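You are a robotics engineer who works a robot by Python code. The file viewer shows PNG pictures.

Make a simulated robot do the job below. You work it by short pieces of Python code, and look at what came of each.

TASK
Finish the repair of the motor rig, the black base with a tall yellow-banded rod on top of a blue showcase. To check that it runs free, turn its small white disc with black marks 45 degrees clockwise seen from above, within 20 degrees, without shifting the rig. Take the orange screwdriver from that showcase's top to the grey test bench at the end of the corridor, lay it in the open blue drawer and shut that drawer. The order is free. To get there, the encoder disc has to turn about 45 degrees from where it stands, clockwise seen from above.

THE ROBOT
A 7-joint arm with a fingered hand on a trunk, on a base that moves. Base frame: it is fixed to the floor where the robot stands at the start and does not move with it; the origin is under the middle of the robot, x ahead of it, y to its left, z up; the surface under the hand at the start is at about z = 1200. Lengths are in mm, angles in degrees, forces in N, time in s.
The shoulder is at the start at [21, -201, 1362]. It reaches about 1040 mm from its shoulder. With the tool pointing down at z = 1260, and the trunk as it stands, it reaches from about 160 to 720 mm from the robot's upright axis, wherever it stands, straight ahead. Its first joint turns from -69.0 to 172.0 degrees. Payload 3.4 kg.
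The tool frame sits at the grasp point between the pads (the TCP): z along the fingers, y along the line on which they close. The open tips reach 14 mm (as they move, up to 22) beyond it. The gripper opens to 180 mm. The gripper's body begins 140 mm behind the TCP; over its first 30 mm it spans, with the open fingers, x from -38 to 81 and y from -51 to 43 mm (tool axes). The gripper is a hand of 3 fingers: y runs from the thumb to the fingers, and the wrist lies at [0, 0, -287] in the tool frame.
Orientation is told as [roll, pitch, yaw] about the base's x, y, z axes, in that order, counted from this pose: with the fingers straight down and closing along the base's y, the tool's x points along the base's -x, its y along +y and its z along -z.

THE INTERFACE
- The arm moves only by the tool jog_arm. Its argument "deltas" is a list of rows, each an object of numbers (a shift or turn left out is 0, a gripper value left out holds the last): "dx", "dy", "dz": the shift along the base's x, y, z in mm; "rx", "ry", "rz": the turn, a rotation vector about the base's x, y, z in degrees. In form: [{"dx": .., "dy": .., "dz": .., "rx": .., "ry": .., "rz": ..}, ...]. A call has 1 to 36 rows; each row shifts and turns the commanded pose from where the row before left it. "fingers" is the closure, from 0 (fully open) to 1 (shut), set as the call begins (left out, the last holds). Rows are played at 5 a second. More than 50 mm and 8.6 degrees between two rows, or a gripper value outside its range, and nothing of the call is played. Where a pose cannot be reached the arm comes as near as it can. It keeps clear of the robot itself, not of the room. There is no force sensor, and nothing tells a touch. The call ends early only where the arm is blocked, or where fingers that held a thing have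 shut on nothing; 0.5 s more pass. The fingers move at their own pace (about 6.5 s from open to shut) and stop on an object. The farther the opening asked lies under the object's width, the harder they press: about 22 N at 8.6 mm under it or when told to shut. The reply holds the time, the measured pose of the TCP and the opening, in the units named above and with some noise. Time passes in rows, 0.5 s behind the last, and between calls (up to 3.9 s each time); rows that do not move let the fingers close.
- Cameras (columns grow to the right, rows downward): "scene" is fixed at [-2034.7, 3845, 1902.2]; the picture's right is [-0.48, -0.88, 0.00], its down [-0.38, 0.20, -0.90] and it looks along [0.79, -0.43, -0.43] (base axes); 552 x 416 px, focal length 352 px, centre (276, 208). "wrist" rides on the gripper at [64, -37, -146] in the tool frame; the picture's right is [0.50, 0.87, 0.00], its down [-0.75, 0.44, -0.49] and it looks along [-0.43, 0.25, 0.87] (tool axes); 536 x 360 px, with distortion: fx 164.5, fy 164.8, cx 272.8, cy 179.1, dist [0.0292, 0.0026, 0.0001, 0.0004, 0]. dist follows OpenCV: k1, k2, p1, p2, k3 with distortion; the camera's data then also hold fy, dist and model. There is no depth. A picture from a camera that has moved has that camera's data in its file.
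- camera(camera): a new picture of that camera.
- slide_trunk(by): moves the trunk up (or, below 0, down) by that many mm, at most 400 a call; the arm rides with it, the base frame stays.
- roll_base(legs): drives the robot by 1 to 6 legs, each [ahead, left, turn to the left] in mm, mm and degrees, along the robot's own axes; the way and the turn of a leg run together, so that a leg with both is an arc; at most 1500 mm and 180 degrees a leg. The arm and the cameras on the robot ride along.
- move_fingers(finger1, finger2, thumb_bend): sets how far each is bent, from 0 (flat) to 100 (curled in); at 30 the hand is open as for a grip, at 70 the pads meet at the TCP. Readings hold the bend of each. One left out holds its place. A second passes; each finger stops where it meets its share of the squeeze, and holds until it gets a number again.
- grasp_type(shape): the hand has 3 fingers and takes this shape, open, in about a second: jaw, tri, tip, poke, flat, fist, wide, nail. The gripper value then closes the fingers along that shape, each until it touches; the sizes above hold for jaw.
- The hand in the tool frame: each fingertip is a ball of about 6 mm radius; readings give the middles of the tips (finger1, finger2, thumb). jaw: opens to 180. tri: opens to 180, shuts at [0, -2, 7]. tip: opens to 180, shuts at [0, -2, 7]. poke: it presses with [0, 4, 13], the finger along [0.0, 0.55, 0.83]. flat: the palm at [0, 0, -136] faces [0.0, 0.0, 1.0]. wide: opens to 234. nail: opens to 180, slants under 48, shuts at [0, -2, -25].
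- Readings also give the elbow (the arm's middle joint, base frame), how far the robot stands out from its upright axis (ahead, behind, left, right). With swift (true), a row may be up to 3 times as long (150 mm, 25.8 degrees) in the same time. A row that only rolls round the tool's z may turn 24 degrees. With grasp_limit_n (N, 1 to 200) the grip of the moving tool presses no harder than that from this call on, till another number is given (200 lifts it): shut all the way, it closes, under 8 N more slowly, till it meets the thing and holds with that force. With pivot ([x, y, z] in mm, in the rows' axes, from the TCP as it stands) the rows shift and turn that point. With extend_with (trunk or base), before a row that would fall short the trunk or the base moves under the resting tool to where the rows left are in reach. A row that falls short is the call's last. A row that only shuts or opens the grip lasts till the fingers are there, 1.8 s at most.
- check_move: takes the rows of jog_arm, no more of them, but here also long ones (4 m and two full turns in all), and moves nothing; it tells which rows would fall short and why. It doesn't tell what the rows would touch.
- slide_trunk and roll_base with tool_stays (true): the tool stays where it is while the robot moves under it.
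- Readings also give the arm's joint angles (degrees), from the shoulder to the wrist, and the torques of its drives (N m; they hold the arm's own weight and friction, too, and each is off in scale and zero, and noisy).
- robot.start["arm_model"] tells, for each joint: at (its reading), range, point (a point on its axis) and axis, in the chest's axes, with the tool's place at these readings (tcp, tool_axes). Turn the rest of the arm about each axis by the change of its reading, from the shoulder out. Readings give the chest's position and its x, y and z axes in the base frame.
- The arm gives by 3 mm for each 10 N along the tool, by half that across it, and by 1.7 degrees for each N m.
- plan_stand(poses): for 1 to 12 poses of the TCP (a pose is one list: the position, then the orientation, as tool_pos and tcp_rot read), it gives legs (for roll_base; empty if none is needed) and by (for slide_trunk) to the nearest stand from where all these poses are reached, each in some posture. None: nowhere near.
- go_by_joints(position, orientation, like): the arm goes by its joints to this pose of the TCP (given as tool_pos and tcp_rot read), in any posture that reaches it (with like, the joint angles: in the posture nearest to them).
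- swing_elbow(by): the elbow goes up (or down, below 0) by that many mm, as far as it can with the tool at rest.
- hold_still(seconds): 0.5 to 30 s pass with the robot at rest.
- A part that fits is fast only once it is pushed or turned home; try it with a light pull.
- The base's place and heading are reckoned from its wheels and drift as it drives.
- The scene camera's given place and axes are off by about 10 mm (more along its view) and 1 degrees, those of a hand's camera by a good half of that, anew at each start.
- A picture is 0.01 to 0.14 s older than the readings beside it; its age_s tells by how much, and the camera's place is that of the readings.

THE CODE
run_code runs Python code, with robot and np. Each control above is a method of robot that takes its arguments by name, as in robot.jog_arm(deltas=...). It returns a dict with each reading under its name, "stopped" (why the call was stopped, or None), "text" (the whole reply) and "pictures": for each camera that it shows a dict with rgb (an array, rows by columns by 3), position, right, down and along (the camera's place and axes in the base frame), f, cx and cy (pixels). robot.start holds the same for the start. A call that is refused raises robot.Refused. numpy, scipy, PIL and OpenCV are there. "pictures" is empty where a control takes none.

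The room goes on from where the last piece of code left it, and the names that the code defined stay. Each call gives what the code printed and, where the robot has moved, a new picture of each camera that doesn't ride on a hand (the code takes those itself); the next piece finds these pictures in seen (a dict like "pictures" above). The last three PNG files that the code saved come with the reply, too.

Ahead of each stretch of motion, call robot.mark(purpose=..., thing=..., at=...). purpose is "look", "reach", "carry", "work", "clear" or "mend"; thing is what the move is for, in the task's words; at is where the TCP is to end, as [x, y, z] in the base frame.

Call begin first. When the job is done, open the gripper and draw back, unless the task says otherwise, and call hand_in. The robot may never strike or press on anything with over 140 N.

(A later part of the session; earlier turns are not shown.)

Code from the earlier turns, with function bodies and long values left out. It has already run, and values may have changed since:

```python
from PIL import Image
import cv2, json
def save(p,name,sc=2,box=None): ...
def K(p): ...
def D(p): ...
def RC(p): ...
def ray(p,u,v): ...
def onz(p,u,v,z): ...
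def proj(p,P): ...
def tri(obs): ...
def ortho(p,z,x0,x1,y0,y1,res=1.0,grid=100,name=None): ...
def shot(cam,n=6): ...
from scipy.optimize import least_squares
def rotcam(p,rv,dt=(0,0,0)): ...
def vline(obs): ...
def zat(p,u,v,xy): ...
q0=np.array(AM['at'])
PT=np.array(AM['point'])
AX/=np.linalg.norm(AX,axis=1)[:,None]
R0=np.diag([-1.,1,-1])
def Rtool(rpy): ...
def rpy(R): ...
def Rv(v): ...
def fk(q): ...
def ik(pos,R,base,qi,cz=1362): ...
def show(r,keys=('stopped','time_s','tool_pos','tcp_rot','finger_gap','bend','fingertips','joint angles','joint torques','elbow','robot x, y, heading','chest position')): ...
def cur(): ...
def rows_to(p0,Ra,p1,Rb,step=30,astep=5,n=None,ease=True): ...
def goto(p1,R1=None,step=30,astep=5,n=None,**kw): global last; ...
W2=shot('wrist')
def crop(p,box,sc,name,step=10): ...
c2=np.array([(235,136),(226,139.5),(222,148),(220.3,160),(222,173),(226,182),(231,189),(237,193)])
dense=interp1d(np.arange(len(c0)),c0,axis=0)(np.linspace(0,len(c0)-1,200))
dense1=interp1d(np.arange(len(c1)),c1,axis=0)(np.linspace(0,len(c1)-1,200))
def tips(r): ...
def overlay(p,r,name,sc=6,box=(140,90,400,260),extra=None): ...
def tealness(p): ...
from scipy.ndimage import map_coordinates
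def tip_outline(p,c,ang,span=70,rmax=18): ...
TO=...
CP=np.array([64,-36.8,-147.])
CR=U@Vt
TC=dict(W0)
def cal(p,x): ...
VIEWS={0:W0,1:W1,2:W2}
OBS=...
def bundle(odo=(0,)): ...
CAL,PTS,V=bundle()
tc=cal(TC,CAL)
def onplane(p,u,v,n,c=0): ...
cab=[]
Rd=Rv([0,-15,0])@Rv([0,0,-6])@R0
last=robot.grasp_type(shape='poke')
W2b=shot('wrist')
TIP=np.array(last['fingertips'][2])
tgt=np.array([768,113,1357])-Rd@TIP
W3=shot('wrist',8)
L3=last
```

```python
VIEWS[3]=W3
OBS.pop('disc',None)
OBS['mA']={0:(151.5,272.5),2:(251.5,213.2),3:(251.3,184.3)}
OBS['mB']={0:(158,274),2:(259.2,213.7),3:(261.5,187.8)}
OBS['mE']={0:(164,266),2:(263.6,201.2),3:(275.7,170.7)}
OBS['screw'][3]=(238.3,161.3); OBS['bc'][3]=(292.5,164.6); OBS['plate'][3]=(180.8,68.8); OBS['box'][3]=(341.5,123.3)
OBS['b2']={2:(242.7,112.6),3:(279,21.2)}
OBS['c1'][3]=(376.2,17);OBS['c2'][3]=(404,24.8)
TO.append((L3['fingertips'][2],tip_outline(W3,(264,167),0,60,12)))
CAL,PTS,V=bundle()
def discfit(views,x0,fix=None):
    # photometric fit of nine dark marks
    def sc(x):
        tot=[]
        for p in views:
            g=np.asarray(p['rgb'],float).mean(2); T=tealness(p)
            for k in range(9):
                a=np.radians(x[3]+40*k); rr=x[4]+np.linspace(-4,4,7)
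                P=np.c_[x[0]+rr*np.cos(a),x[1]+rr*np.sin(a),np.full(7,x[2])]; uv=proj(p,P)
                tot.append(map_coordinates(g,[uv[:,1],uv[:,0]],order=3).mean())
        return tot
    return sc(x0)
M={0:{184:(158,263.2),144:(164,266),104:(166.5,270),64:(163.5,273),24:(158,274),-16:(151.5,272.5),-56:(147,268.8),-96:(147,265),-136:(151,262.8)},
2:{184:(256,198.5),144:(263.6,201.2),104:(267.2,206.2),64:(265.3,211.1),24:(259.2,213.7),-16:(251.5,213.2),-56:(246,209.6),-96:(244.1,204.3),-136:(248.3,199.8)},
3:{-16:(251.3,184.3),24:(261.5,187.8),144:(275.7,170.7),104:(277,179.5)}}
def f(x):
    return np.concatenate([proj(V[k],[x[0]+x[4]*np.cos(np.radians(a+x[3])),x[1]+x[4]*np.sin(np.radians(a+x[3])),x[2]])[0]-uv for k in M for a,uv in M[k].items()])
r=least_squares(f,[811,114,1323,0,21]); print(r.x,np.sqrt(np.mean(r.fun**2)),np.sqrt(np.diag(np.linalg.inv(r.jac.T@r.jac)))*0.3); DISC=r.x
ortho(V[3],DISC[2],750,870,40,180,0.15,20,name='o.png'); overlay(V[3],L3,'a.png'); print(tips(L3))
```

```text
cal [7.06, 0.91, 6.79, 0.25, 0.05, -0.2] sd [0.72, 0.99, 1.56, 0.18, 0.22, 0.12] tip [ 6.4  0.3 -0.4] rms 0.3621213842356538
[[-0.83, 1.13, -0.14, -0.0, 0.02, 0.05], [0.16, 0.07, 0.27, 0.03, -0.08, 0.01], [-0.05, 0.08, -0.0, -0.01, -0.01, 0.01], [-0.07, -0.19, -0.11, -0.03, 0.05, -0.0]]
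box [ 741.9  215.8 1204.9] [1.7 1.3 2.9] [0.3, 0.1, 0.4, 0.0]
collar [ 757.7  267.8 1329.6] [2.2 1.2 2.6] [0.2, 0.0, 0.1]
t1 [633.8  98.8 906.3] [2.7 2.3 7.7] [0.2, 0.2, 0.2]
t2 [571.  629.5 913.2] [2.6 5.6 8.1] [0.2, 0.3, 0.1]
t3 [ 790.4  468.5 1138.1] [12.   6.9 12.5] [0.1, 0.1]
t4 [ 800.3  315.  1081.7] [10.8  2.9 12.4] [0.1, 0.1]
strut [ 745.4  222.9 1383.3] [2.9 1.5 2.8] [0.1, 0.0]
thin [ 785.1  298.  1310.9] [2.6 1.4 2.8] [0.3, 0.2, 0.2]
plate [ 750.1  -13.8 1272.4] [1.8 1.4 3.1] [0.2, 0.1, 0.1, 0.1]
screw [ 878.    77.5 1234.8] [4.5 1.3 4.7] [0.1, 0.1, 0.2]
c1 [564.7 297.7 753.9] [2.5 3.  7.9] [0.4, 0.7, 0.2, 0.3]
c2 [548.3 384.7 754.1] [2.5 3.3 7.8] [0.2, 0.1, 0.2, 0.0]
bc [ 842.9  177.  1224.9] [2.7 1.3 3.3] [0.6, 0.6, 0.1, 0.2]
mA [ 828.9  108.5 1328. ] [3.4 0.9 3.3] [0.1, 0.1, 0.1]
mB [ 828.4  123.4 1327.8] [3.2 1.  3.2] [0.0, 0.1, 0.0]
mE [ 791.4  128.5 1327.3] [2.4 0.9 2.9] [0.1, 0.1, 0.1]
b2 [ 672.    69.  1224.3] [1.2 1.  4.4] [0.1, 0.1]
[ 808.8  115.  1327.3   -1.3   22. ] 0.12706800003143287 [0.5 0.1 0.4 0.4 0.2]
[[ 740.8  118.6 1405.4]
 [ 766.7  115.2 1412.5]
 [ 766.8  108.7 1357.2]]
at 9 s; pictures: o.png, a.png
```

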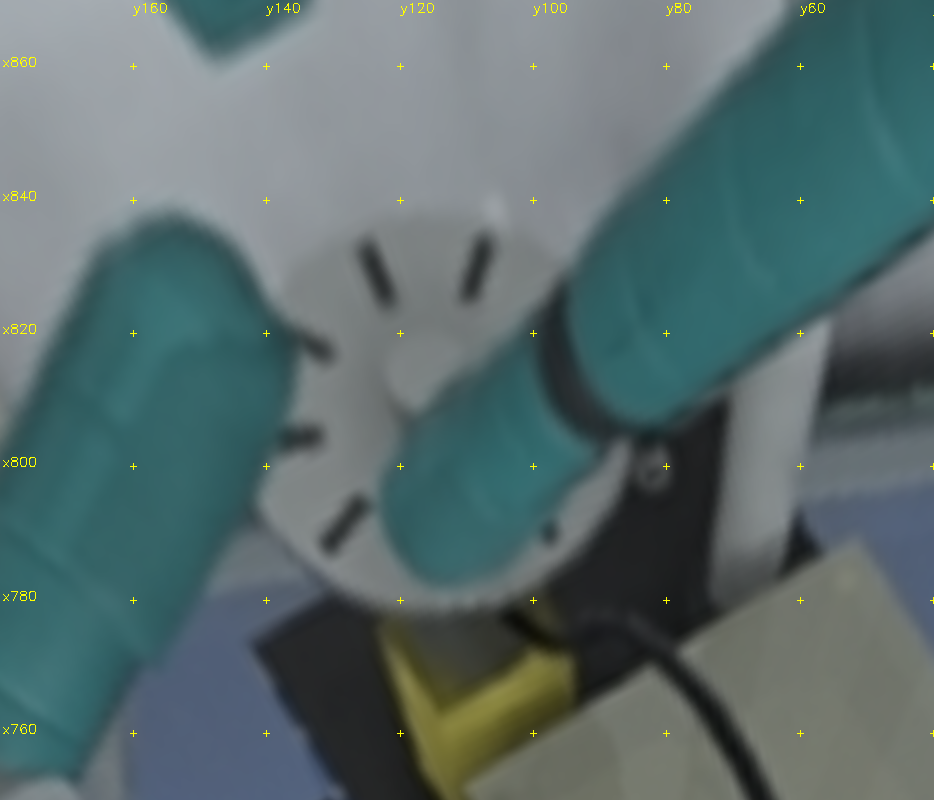

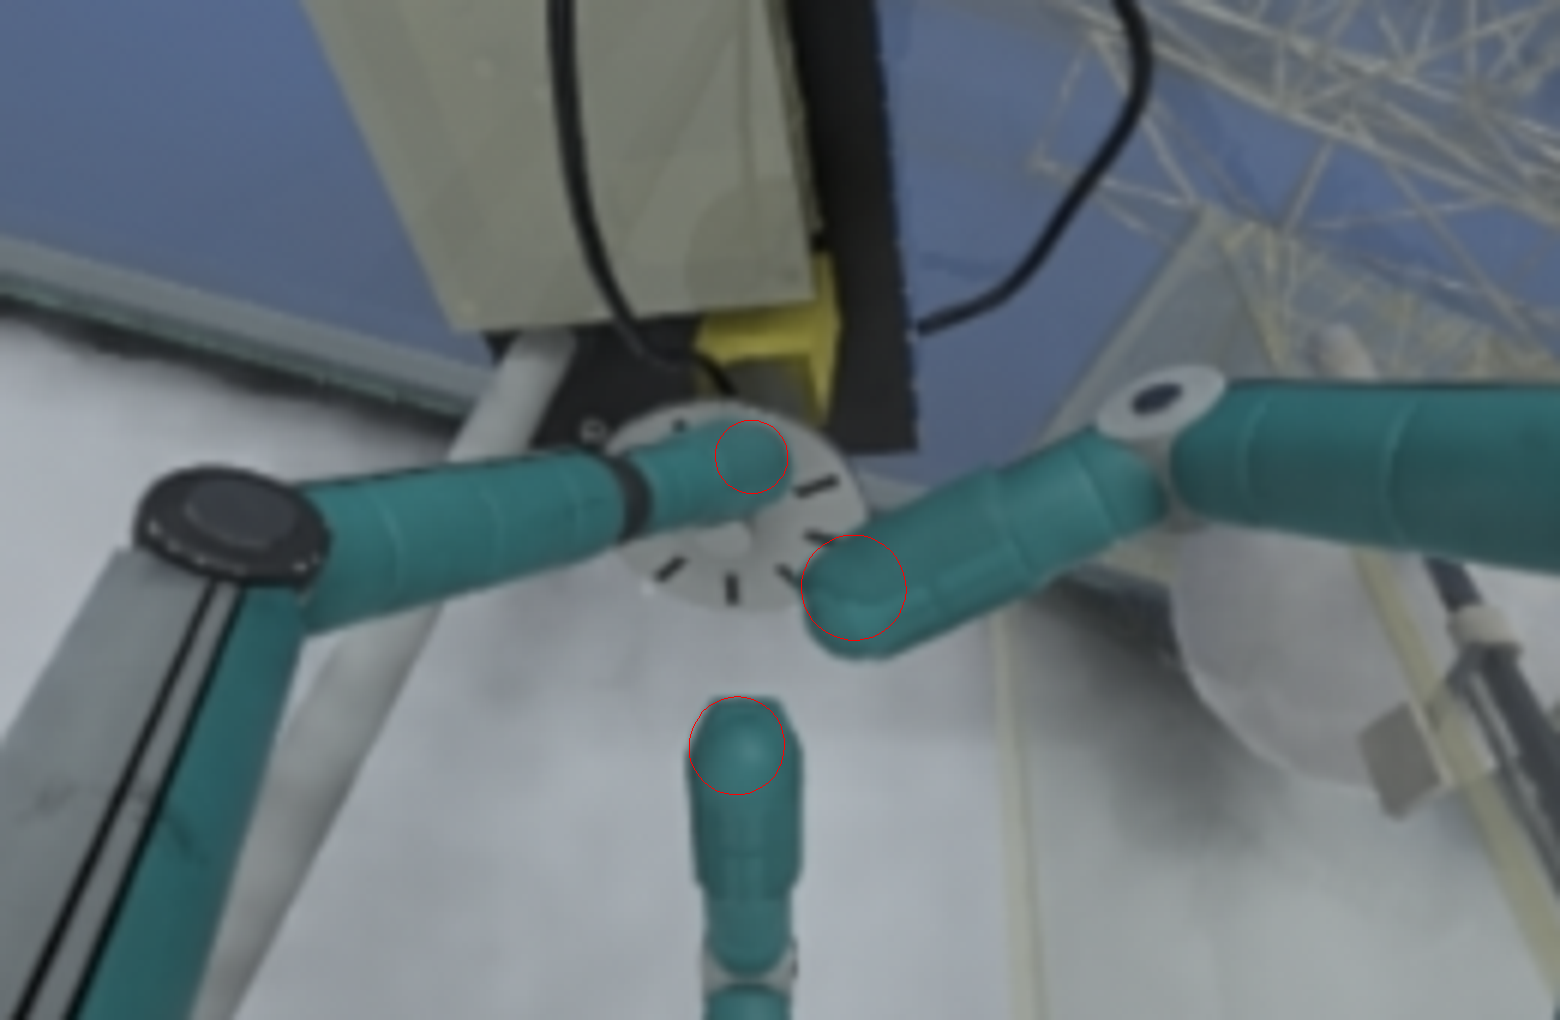

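```python
def arc(a,z,rad=21): return np.array([DISC[0]+rad*np.cos(np.radians(a)),DISC[1]+rad*np.sin(np.radians(a)),z])
def play(pts,**kw):
    global last
    rows=[dict(dx=float(d[0]),dy=float(d[1]),dz=float(d[2])) for d in np.diff(np.array(pts,float),axis=0)]
    last=robot.jog_arm(deltas=rows,**kw); show(last); print('tips',tips(last)); 
    if last['stopped']: print(last['text'])
t0=tips(last)[2]; t1=arc(190,1336)
robot.mark(purpose='reach',thing='white encoder disc of the motor rig',at=(cur()[0]+t1-t0).tolist())
play([t0+(t1-t0)*np.array([a,a,b]) for a,b in [(0,0),(.3,.15),(.7,.45),(.95,.8),(1,1)]])
W4=shot('wrist',8); L4=last; crop(W4,(190,100,330,220),9,'a.png')
ortho(cal(W4,CAL),DISC[2],750,870,40,180,0.15,20,name='o.png')
```

```text
stopped None
time_s 10.3
tool_pos [787.1, 111.5, 1345.8]
tcp_rot [1.5, -14.8, -6.5]
finger_gap 0.1
bend [74.0, 74.0, 70.0]
fingertips [[13.6, 8.1, -45.7], [-13.5, 7.7, -45.9], [-0.3, -0.1, 7.6]]
joint angles [117.6, 17.0, -95.3, 72.8, 100.6, -94.2, -20.0]
joint torques [24.14, 1.1, 6.29, -4.16, -1.12, -0.01, -0.06]
elbow [479.3, -156.6, 1534.3]
robot x, y, heading [81.4, 69.1, 9.0]
chest position [90.5, 64.7, 1360.6]
tips [[ 763.2  121.2 1386.7]
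 [ 789.1  117.8 1393.8]
 [ 789.3  111.3 1338.5]]
at 10 s; pictures: scene, a.png, o.png
```

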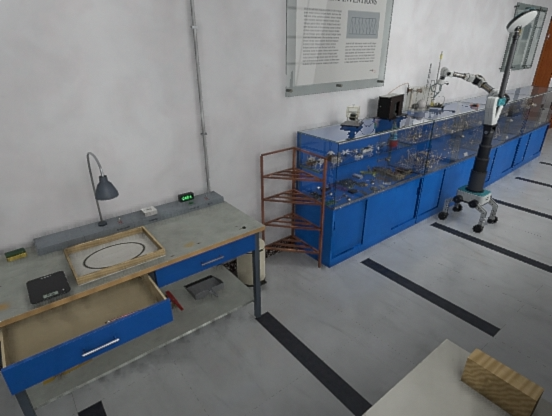

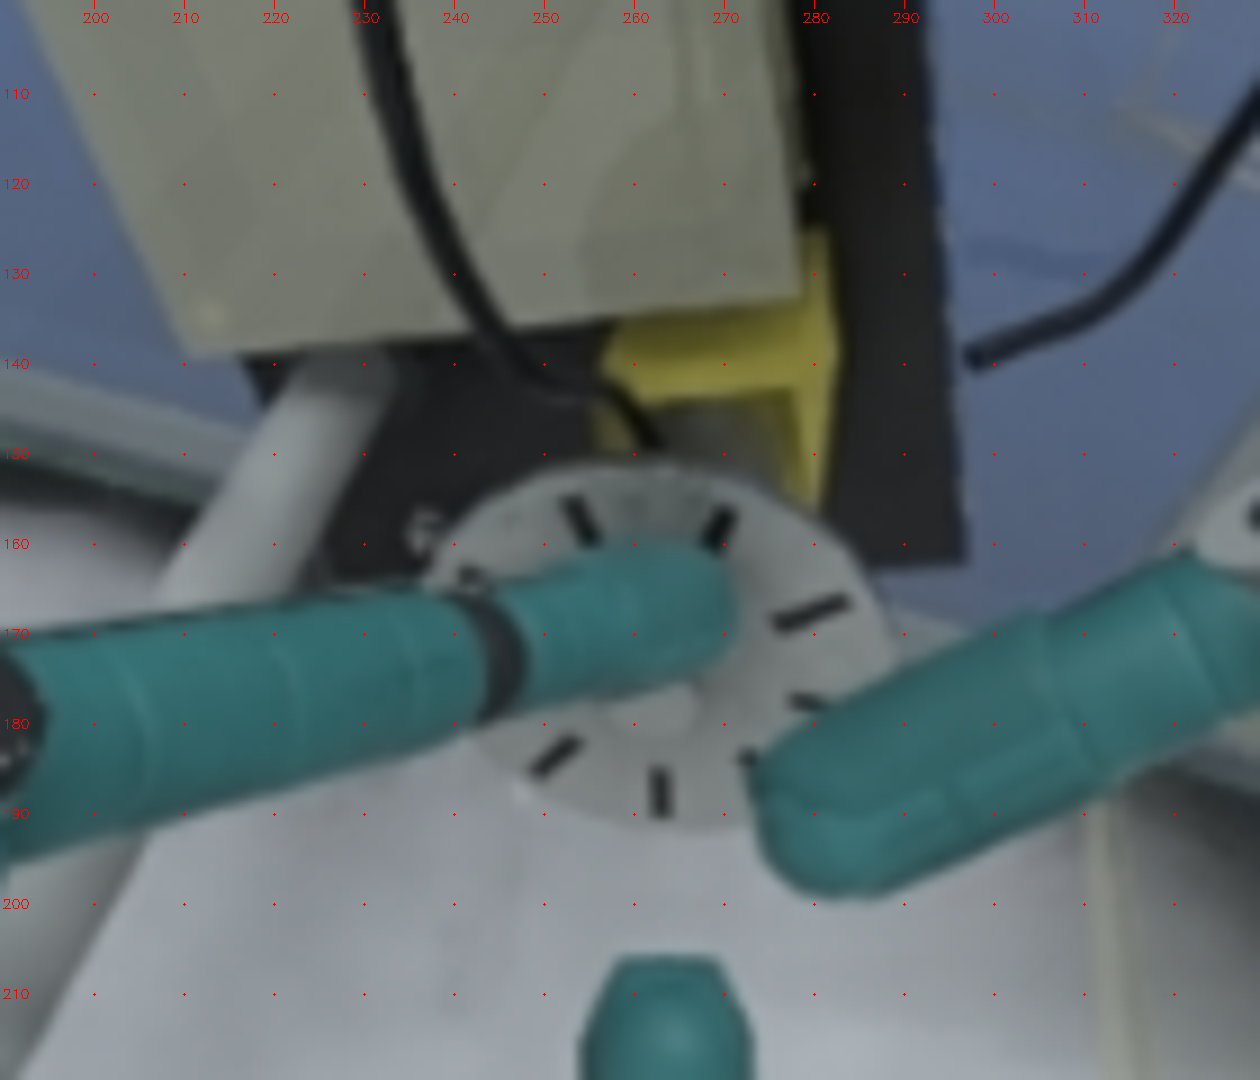

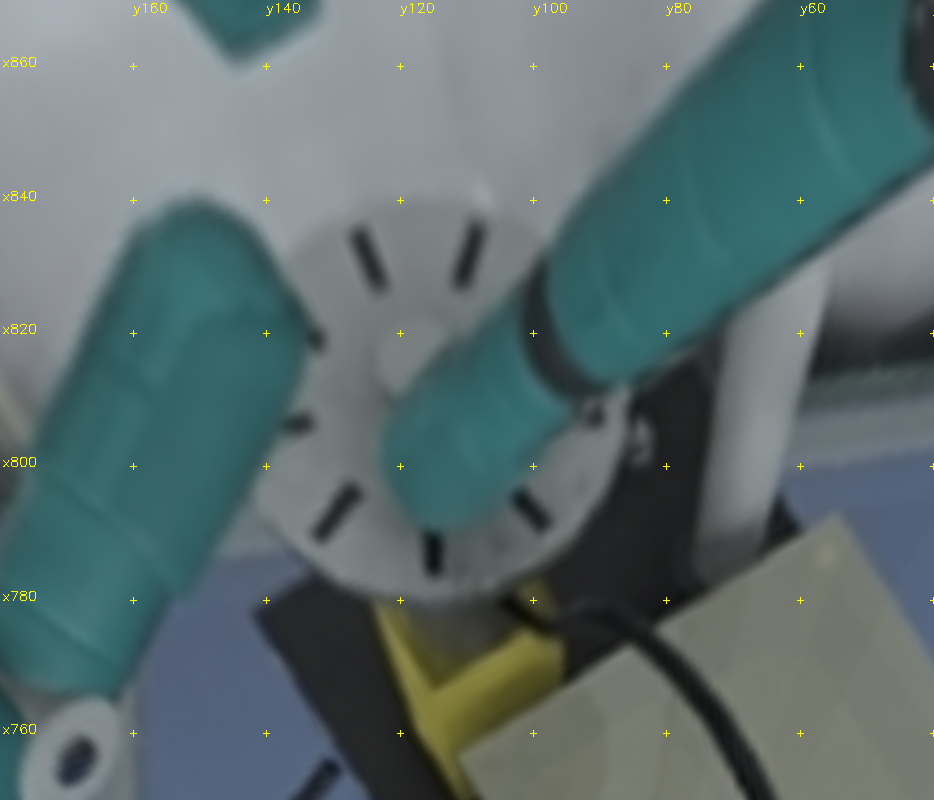

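```python
robot.mark(purpose='reach',thing='white encoder disc of the motor rig',at=(cur()[0]+[0,0,-7]).tolist())
play([[0,0,0],[-.3,.3,-3],[-.5,.5,-5.5],[-.5,.5,-7]])
W5=shot('wrist',8); L5=last; crop(W5,(190,100,330,220),9,'a.png')
ortho(cal(W5,CAL),DISC[2],750,870,40,180,0.15,20,name='o.png')
print([robot.camera(camera='wrist')['pictures']['wrist']['position'] for i in range(3)])
```

```text
stopped None
time_s 11.5
tool_pos [785.8, 112.5, 1340.8]
tcp_rot [1.6, -14.9, -6.6]
finger_gap 0.1
bend [74.0, 74.0, 70.0]
fingertips [[13.6, 8.1, -45.7], [-13.5, 7.7, -45.9], [-0.2, 3.0, 7.0]]
joint angles [117.2, 17.3, -95.3, 73.6, 100.2, -93.7, -19.5]
joint torques [19.82, 0.25, 4.16, -4.03, -0.26, -0.33, -0.12]
elbow [480.7, -157.5, 1530.5]
robot x, y, heading [81.5, 69.1, 9.0]
chest position [88.2, 64.2, 1361.2]
tips [[ 761.8  122.1 1381.7]
 [ 787.7  118.7 1388.8]
 [ 788.1  115.4 1334.2]]
[array([ 683.8,   82.4, 1464.6]), array([ 683.8,   82.4, 1464.6]), array([ 683.8,   82.4, 1464.6])]
at 12 s; pictures: scene, a.png, o.png
```

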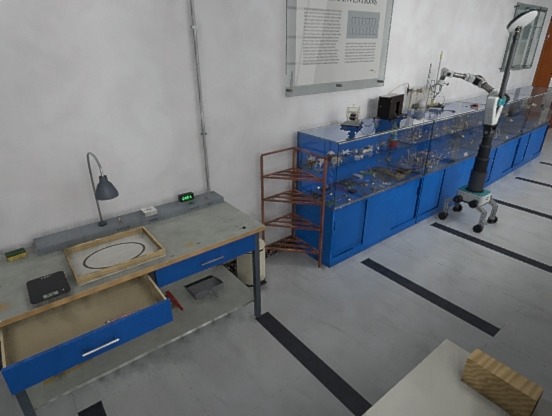

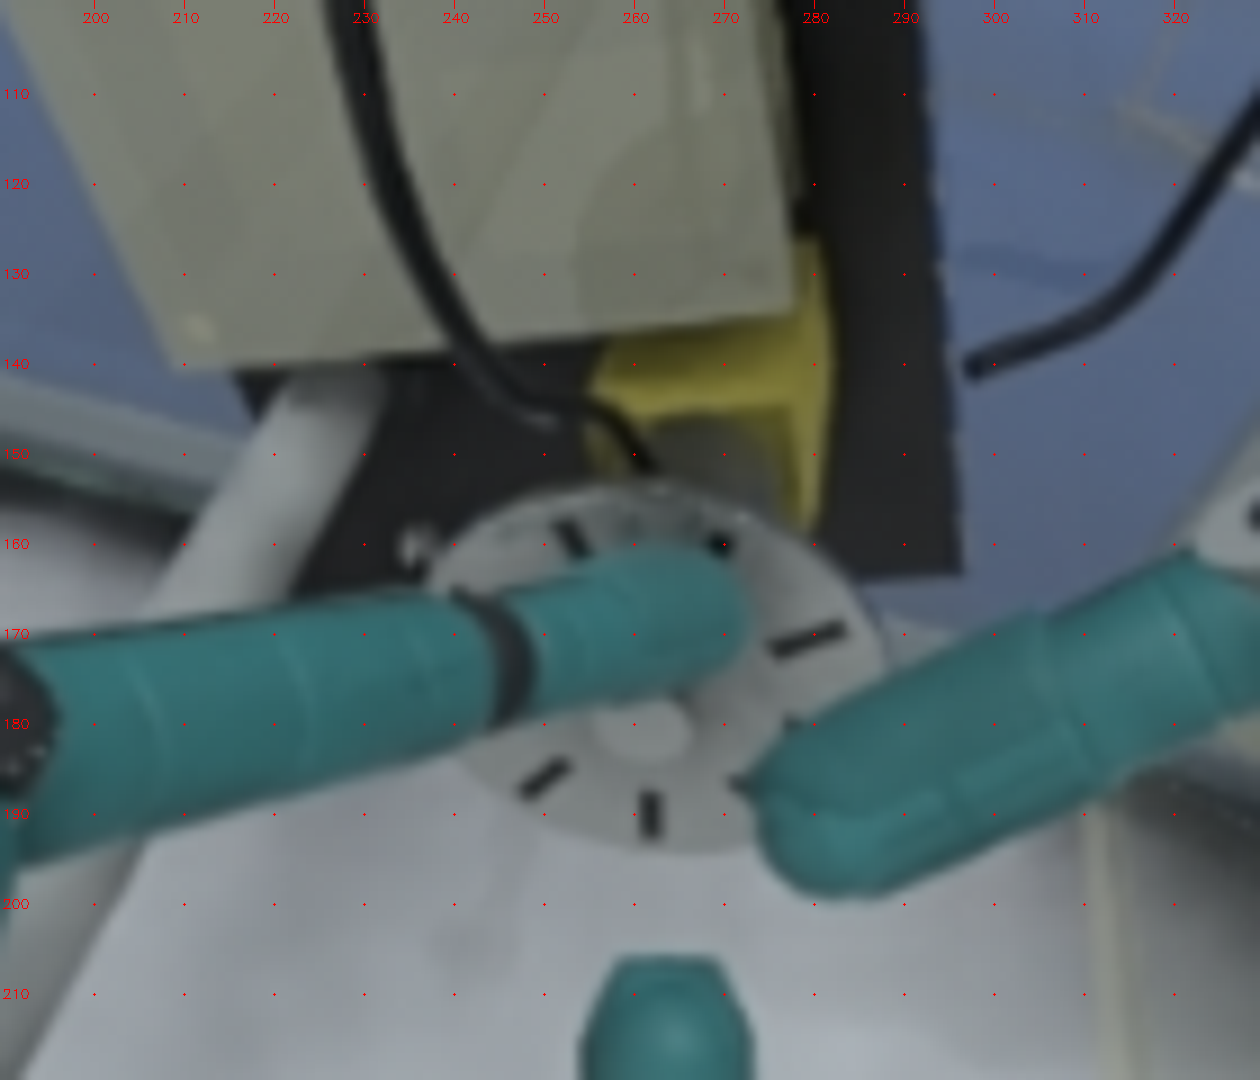

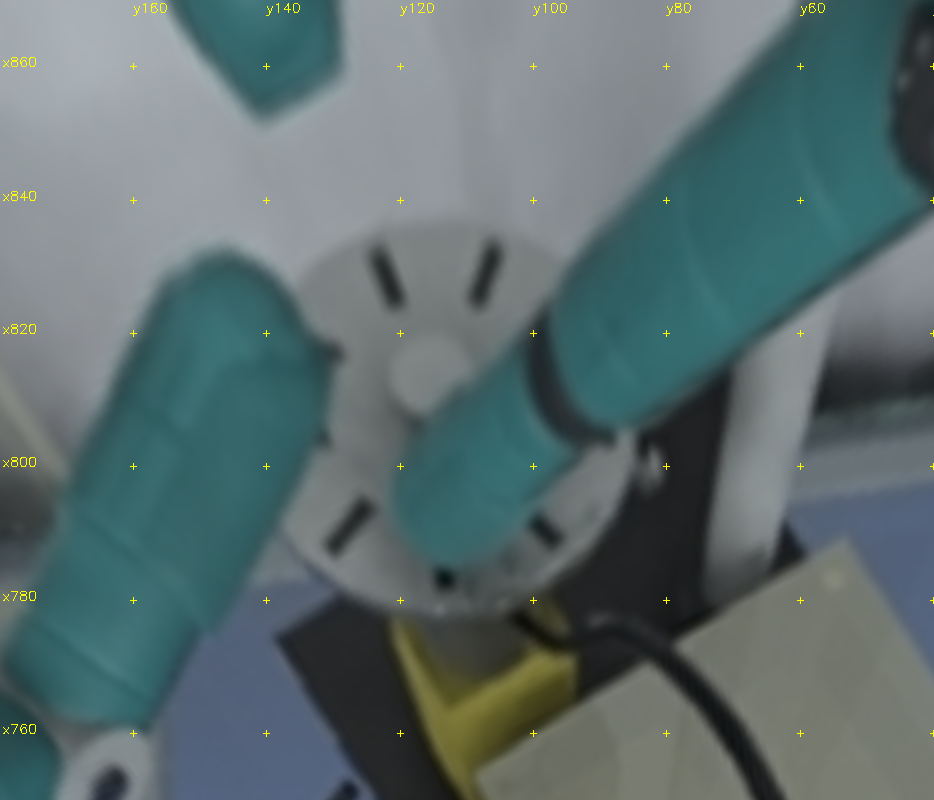

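```python
def phase(p,c0=(808.5,114.5),z=None):
    z=DISC[2] if z is None else z
    p=cal(p,CAL); g=np.asarray(p['rgb'],float).mean(2); T=cv2.dilate((tealness(p)>0.12).astype(np.uint8),np.ones((3,3)))
    def sc(cx,cy,ph):
        a=np.radians(ph+40*np.arange(9))[:,None]; rr=(22+np.linspace(-5,5,9))[None]
        def s(a):
            uv=proj(p,np.c_[(cx+rr*np.cos(a)).ravel(),(cy+rr*np.sin(a)).ravel(),np.full(81,z)])
            return map_coordinates(g,[uv[:,1],uv[:,0]],order=1),map_coordinates(T,[uv[:,1],uv[:,0]],order=0)
        v,m=s(a);v1,m1=s(a+.2);v2,m2=s(a-.2); ok=(m+m1+m2)==0
        return np.sum((np.minimum(v1,v2)-v)[ok])
    b=max((sc(c0[0]+dx,c0[1]+dy,ph),c0[0]+dx,c0[1]+dy,ph) for dx in np.arange(-4,4.1,1) for dy in np.arange(-4,4.1,1) for ph in np.arange(0,40,2))
    return max((sc(b[1]+dx,b[2]+dy,b[3]+ph),b[1]+dx,b[2]+dy,b[3]+ph) for dx in np.arange(-.75,.8,.25) for dy in np.arange(-.75,.8,.25) for ph in np.arange(-2,2.1,.5))
print([phase(p) for p in (W2,W3,W4,W5)])
robot.mark(purpose='work',thing='white encoder disc of the motor rig',at=(cur()[0]+arc(138,0)-arc(183,0)).tolist())
play([arc(a,0,20.5) for a in np.linspace(183,158,6)])
W6=shot('wrist',8); L6=last
ortho(cal(W6,CAL),DISC[2],750,870,40,180,0.15,20,name='o.png'); print(phase(W6))
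```

```text
[(np.float64(3045.6195916844163), np.float64(809.0), np.float64(115.0), np.float64(23.0)), (np.float64(1645.0070552271293), np.float64(809.5), np.float64(115.25), np.float64(23.0)), (np.float64(1978.06267592472), np.float64(810.25), np.float64(116.25), np.float64(23.0)), (np.float64(1630.5197712203912), np.float64(808.0), np.float64(114.25), np.float64(21.5))]
stopped None
time_s 13.2
tool_pos [787.3, 122.2, 1341.5]
tcp_rot [1.6, -14.9, -6.6]
finger_gap 0.1
bend [74.0, 74.0, 70.0]
fingertips [[13.6, 8.1, -45.7], [-13.5, 7.7, -45.9], [0.3, -1.4, 6.3]]
joint angles [117.5, 15.8, -96.2, 71.9, 100.8, -93.1, -19.9]
joint torques [18.98, 0.21, 3.38, -3.38, -0.29, -0.21, -0.09]
elbow [479.2, -148.8, 1534.5]
robot x, y, heading [81.4, 69.1, 9.0]
chest position [88.1, 64.8, 1364.0]
tips [[ 763.3  131.8 1382.4]
 [ 789.2  128.4 1389.5]
 [ 788.5  120.8 1335.3]]
(np.float64(2705.9624343351647), np.float64(808.5), np.float64(114.75), np.float64(3.5))
at 13 s; pictures: scene, o.png
```

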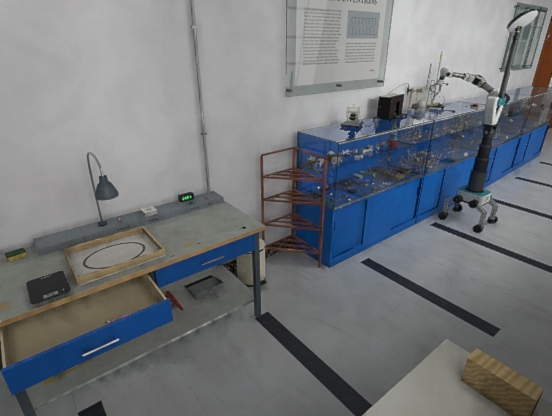

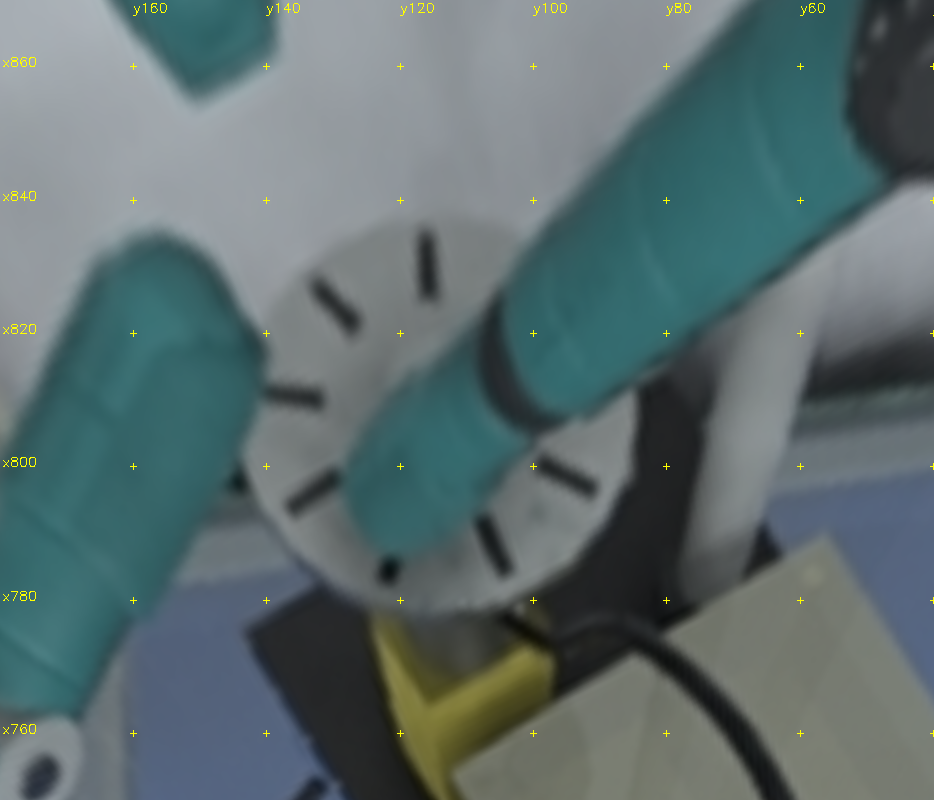

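```python
robot.mark(purpose='work',thing='white encoder disc of the motor rig',at=(cur()[0]+arc(138,0)-arc(163.5,0)).tolist())
play([arc(a,0,20.8) for a in np.linspace(163.5,138,6)])
W7=shot('wrist',8); L7=last
ortho(cal(W7,CAL),DISC[2],750,870,40,180,0.15,20,name='o.png'); print(phase(W7))
```

```text
stopped None
time_s 14.7
tool_pos [791.8, 129.8, 1341.1]
tcp_rot [1.6, -15.0, -6.6]
finger_gap 0.1
bend [74.0, 74.0, 70.0]
fingertips [[13.6, 8.1, -45.7], [-13.5, 7.7, -45.9], [0.0, -0.1, 6.9]]
joint angles [117.1, 14.2, -96.0, 69.5, 100.5, -93.2, -20.6]
joint torques [18.87, -0.04, 3.56, -2.92, -0.02, -0.21, -0.12]
elbow [483.5, -141.0, 1532.2]
robot x, y, heading [81.5, 69.1, 9.0]
chest position [88.5, 64.8, 1364.0]
tips [[ 767.7  139.5 1381.9]
 [ 793.6  136.  1389.1]
 [ 793.6  129.7 1334.4]]
(np.float64(2510.955858139965), np.float64(809.5), np.float64(115.5), np.float64(15.5))
at 15 s; pictures: scene, o.png
```

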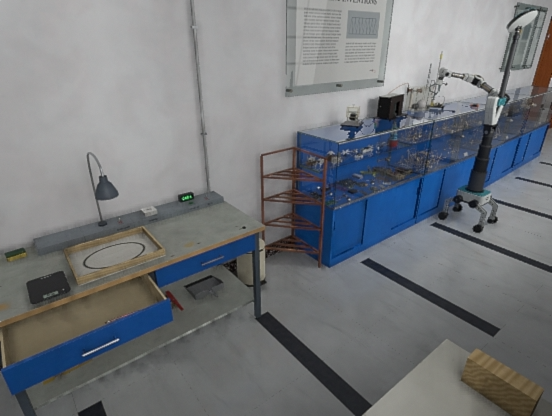

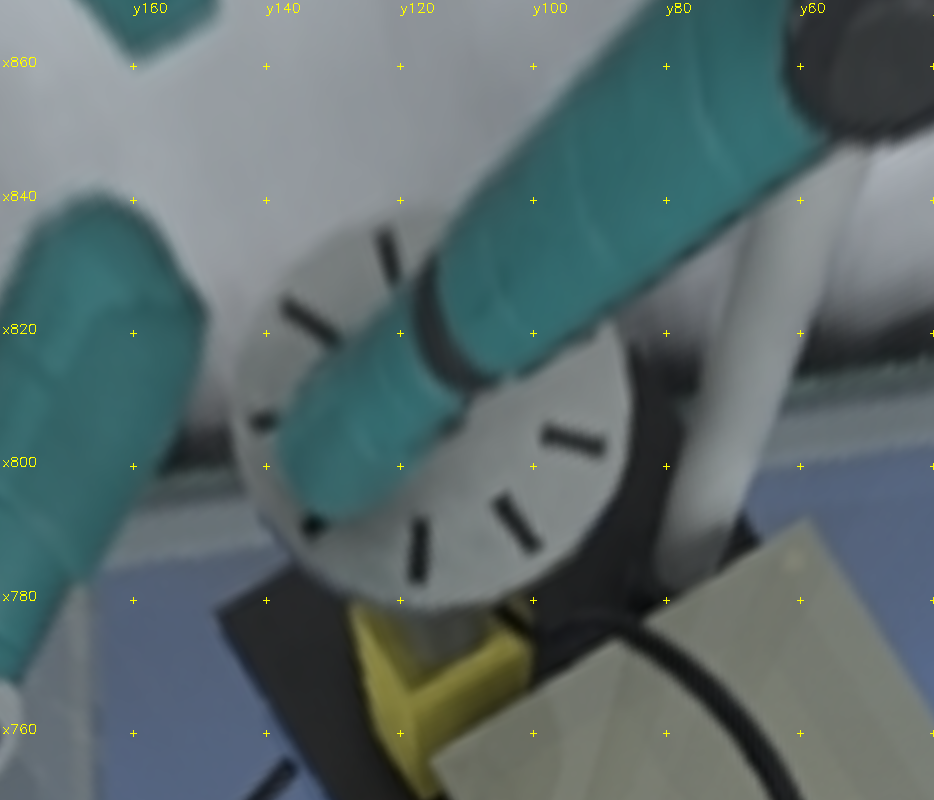

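```python
robot.mark(purpose='clear',thing='white encoder disc of the motor rig',at=(cur()[0]+[-120,-70,65]).tolist())
play([[0,0,0],[0,0,4],[0,0,12],[-7,-2,27],[-25,-8,45],[-52,-20,58],[-82,-38,64],[-108,-58,65],[-120,-70,65]])
W8=shot('wrist',8); L8=last
ortho(cal(W8,CAL),DISC[2],750,870,40,180,0.15,20,name='o.png'); print(phase(W8)); save(W8,'w.png',3)
for n in ('bc','b2','plate','screw'): print(n,(proj(cal(W8,CAL),PTS[n])+.5)*3)
S1=shot('scene',8); crop(S1,(430,70,510,120),14,'s.png')
```

```text
stopped None
time_s 16.9
tool_pos [669.4, 60.4, 1402.8]
tcp_rot [1.6, -14.9, -6.5]
finger_gap 0.1
bend [74.0, 74.0, 70.0]
fingertips [[13.6, 8.1, -45.7], [-13.5, 7.7, -45.9], [-0.1, 0.1, 8.5]]
joint angles [127.7, 30.1, -92.3, 96.7, 109.5, -98.9, -8.1]
joint torques [20.01, -1.92, 6.27, -5.83, -1.03, -0.22, -0.17]
elbow [434.8, -246.0, 1573.4]
robot x, y, heading [81.4, 69.0, 9.0]
chest position [88.0, 62.9, 1360.5]
tips [[ 645.4   70.  1443.7]
 [ 671.3   66.6 1450.8]
 [ 671.7   60.5 1394.6]]
(np.float64(1470.4772876592751), np.float64(809.75), np.float64(113.75), np.float64(23.0))
bc [[880.3 564.5]]
b2 [[854.1 320.2]]
plate [[662.7 412.7]]
screw [[756.1 557.6]]
at 17 s; pictures: scene, o.png, w.png, s.png
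```

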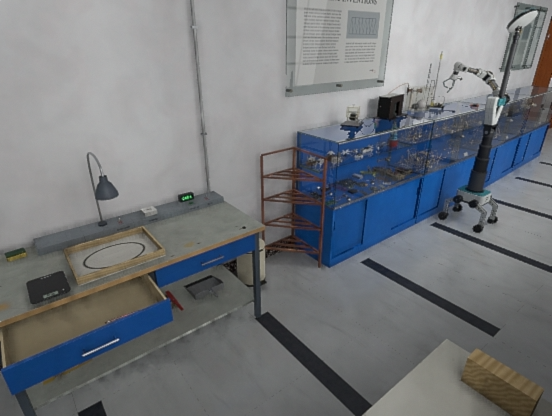

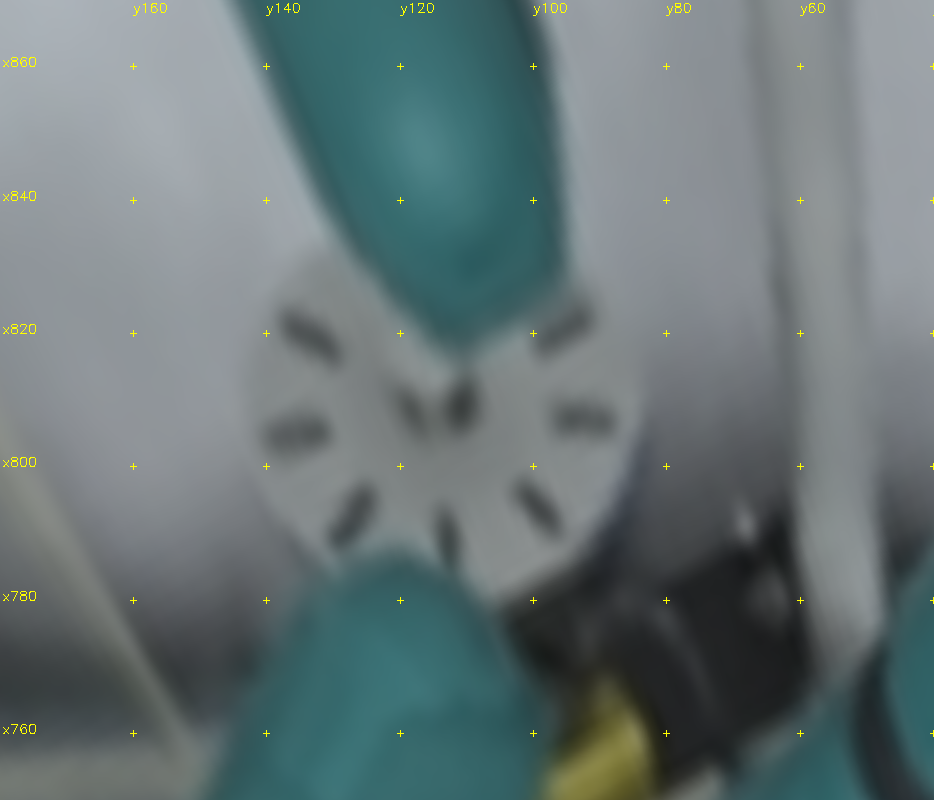

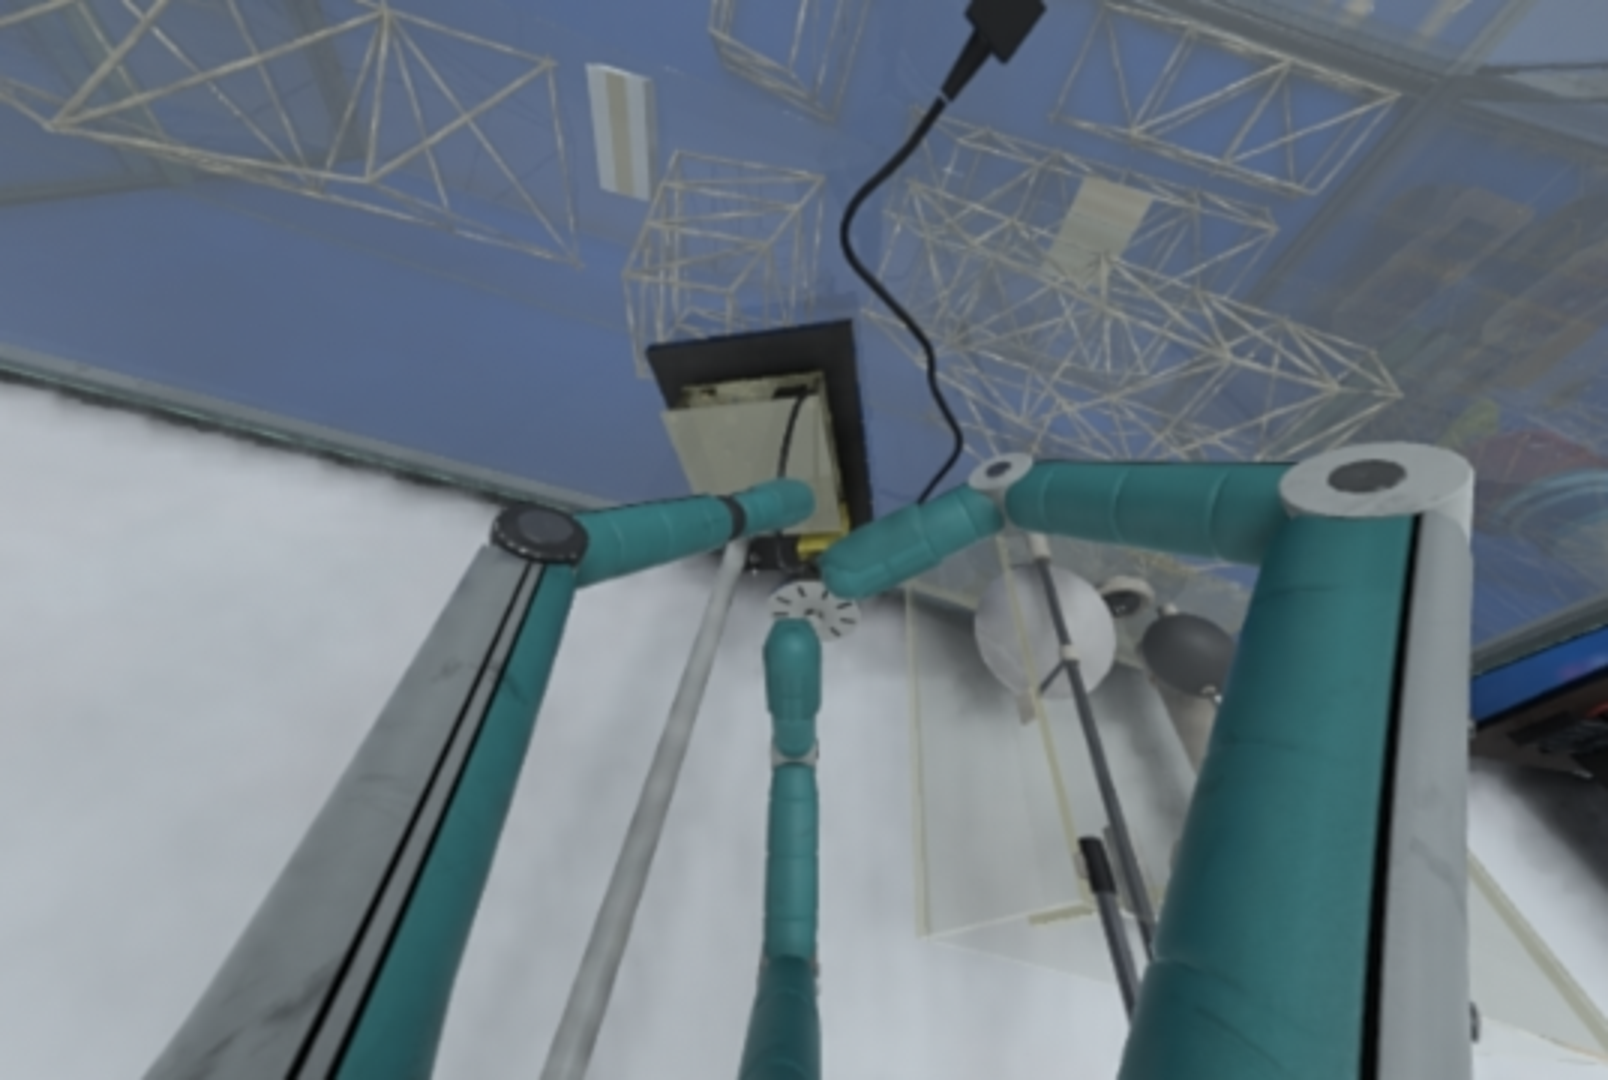

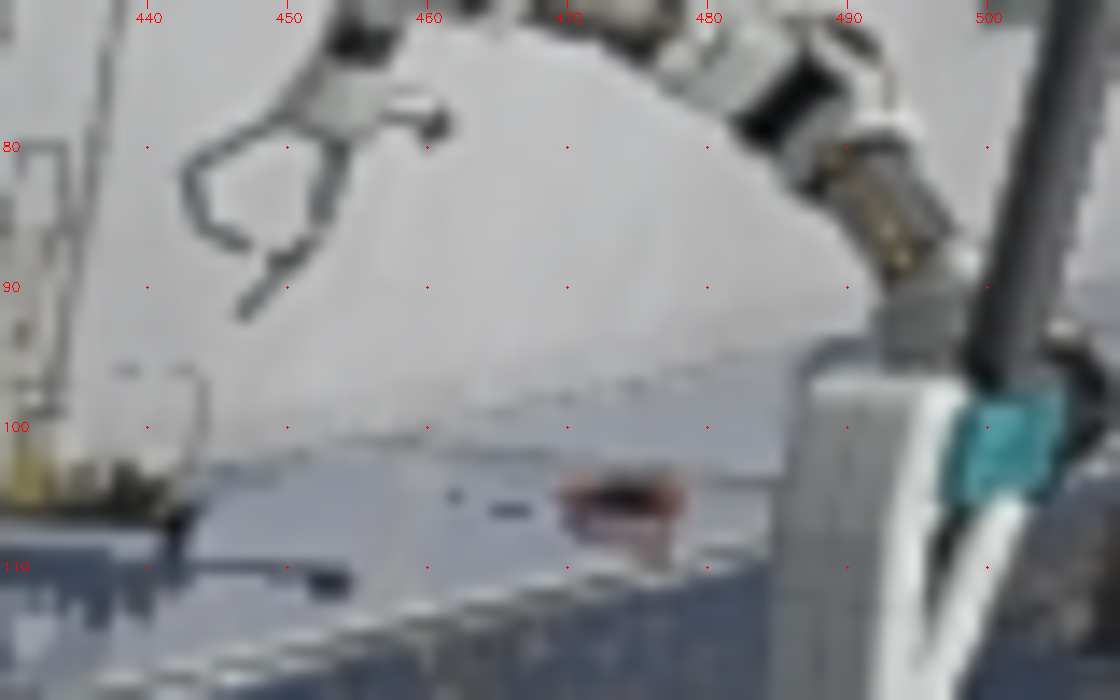

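```python
def jac(r,pt):
    q=np.array(r['joint angles']); R=np.eye(3);t=np.zeros(3);J=[]
    a,b,_=fk(q); P=a+b@np.array(pt)
    for i in range(7):
        J.append(np.cross(R@AX[i],P-(R@PT[i]+t))/1000)
        Ri=Rv(AX[i]*(q[i]-q0[i])); ti=PT[i]-Ri@PT[i]; t=R@ti+t; R=R@Ri
    return np.array(J)@np.array(r['chest axes'])
def force(r,r0,pt=(0,0,13)):
    J=jac(r,pt); dt=np.array(r['joint torques'])-np.array(r0['joint torques']); w=1/np.array([.4,.4,.25,.25,.05,.05,.05])
    return -np.linalg.lstsq(J*w[:,None],dt*w,rcond=None)[0]
for L,a in ((L5,181),(L6,163.5),(L7,136)):
    F=force(L,L4); t=np.array([np.sin(np.radians(a)),-np.cos(np.radians(a)),0]); print(F,'along cw',F@t)
W8=shot('wrist',30)
def polar(p,rot,sc=0.16):
    _,cx,cy,ph=phase(p); q=cal(p,CAL); s=np.arange(36,-36,-sc); X,Y=np.meshgrid(s,s,indexing='ij'); c,si=np.cos(np.radians(rot)),np.sin(np.radians(rot))
    uv=proj(q,np.c_[(cx+c*X-si*Y).ravel(),(cy+si*X+c*Y).ravel(),np.full(X.size,DISC[2])]).astype(np.float32)
    im=cv2.remap(np.asarray(p['rgb']).astype(np.float32),uv[:,0].reshape(X.shape),uv[:,1].reshape(X.shape),cv2.INTER_CUBIC)
    m=np.median(im[(X**2+Y**2<28**2)&(abs(im[...,1]-im[...,0])<12)],axis=0)
    return np.clip((im-m)*5+140,0,255).astype(np.uint8)
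ims=[polar(W2,0),polar(W3,0),polar(W4,0),polar(W6,-19.5),polar(W7,-47.5),polar(W8,-40)]
Image.fromarray(np.vstack([np.hstack(ims[:3]),np.hstack(ims[3:])])).save('a.png')
```

```text
[0.2 0.3 6.3] along cw 0.29047281536150604
[-0.9  0.1  8. ] along cw -0.12543497827833663
[-0.1 -0.3  8.2] along cw -0.28315403316148147
at 17 s; pictures: a.png
```

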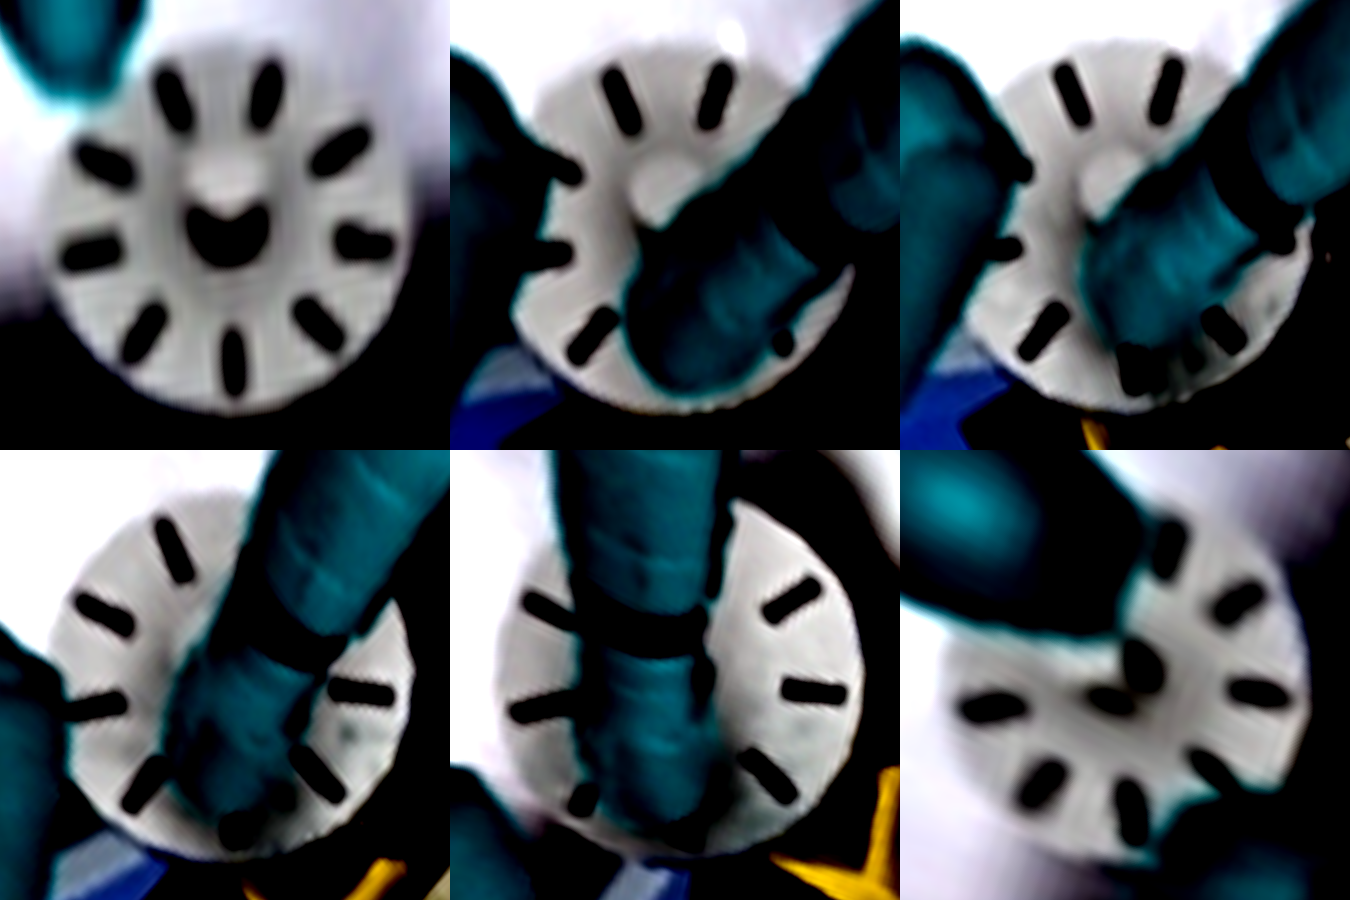

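```python
print(phase(W8))
for n,p,L in (('3',W3,L3),('4',W4,L4),('5',W5,L5),('6',W6,L6),('7',W7,L7),('8',W8,L8)):
    o=tip_outline(p,(264,167),0,90,12); print(n,o[5].round(2).tolist(),o[0].round(2).tolist(),o[-1].round(2).tolist(),L['fingertips'][2],L['tool_pos'])
    if n!='8':
        _,cx,cy,ph=phase(p); q=cal(p,CAL); tcp=np.array(p['position'])-RC(p).T@CR@CP
        print('   tcp rel. to disc',tcp-[cx,cy,DISC[2]])
```

```text
(np.float64(1478.6153767733474), np.float64(809.75), np.float64(113.75), np.float64(23.0))
3 [271.2, 167.0] [264.0, 160.2] [264.0, 174.8] [-0.3, -0.1, 7.6] [764.6, 108.9, 1364.5]
   tcp rel. to disc [-43.5  -5.1  37.8]
4 [271.2, 167.0] [264.0, 160.0] [264.0, 174.7] [-0.3, -0.1, 7.6] [787.1, 111.5, 1345.8]
   tcp rel. to disc [-21.7  -2.5  18.5]
5 [272.2, 167.0] [264.0, 160.5] [264.0, 175.4] [-0.2, 3.0, 7.0] [785.8, 112.5, 1340.8]
   tcp rel. to disc [-20.9  -2.3  12.7]
6 [270.5, 167.0] [264.0, 159.6] [264.0, 173.9] [0.3, -1.4, 6.3] [787.3, 122.2, 1341.5]
   tcp rel. to disc [-20.6   6.7  14.2]
7 [271.3, 167.0] [264.0, 159.9] [264.0, 174.6] [0.0, -0.1, 6.9] [791.8, 129.8, 1341.1]
   tcp rel. to disc [-16.3  14.7  14.7]
8 [270.8, 167.0] [264.0, 159.7] [264.0, 174.1] [-0.1, 0.1, 8.5] [669.4, 60.4, 1402.8]
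at 17 s; pictures: none, as the robot has not moved
```

```python
robot.mark(purpose='reach',thing='orange screwdriver',at=[610,-480,1360])
c=robot.check_move(deltas=rows_to(*cur(),[610,-480,1360],Rtool([0,0,10]),step=45)); print(c['text'])
if 'every row is in reach' in c['text']:
    last=robot.grasp_type(shape='jaw')
    goto([610,-480,1360],Rtool([0,0,10]),step=45,fingers=0.4)
    W9=shot('wrist',8); L9=last; save(W9,'w.png',3)
    ortho(cal(W9,CAL),1218,480,900,-750,-250,0.5,50,name='o.png')
```

```text
every row is in reach
fingertips at the last pose, as now bent (base frame): [[597.0, -476.0, 1406.0], [624.0, -471.0, 1406.0], [612.0, -481.0, 1352.0]]
stopped None
time_s 21.6
tool_pos [613.2, -479.8, 1361.8]
tcp_rot [0.1, -0.2, 10.0]
finger_gap 108.7
bend [46.0, 46.0, 46.0]
fingertips [[51.7, 30.0, 7.5], [-52.3, 30.1, 6.9], [-0.4, -59.8, 8.4]]
joint angles [152.1, 69.8, -126.3, 79.9, 104.6, -115.6, -84.4]
joint torques [12.3, -18.41, 6.59, -2.25, -0.88, -0.23, -0.02]
elbow [275.5, -461.4, 1494.0]
robot x, y, heading [81.4, 69.1, 9.0]
chest position [87.9, 59.0, 1361.5]
at 22 s; pictures: scene, w.png, o.png
```

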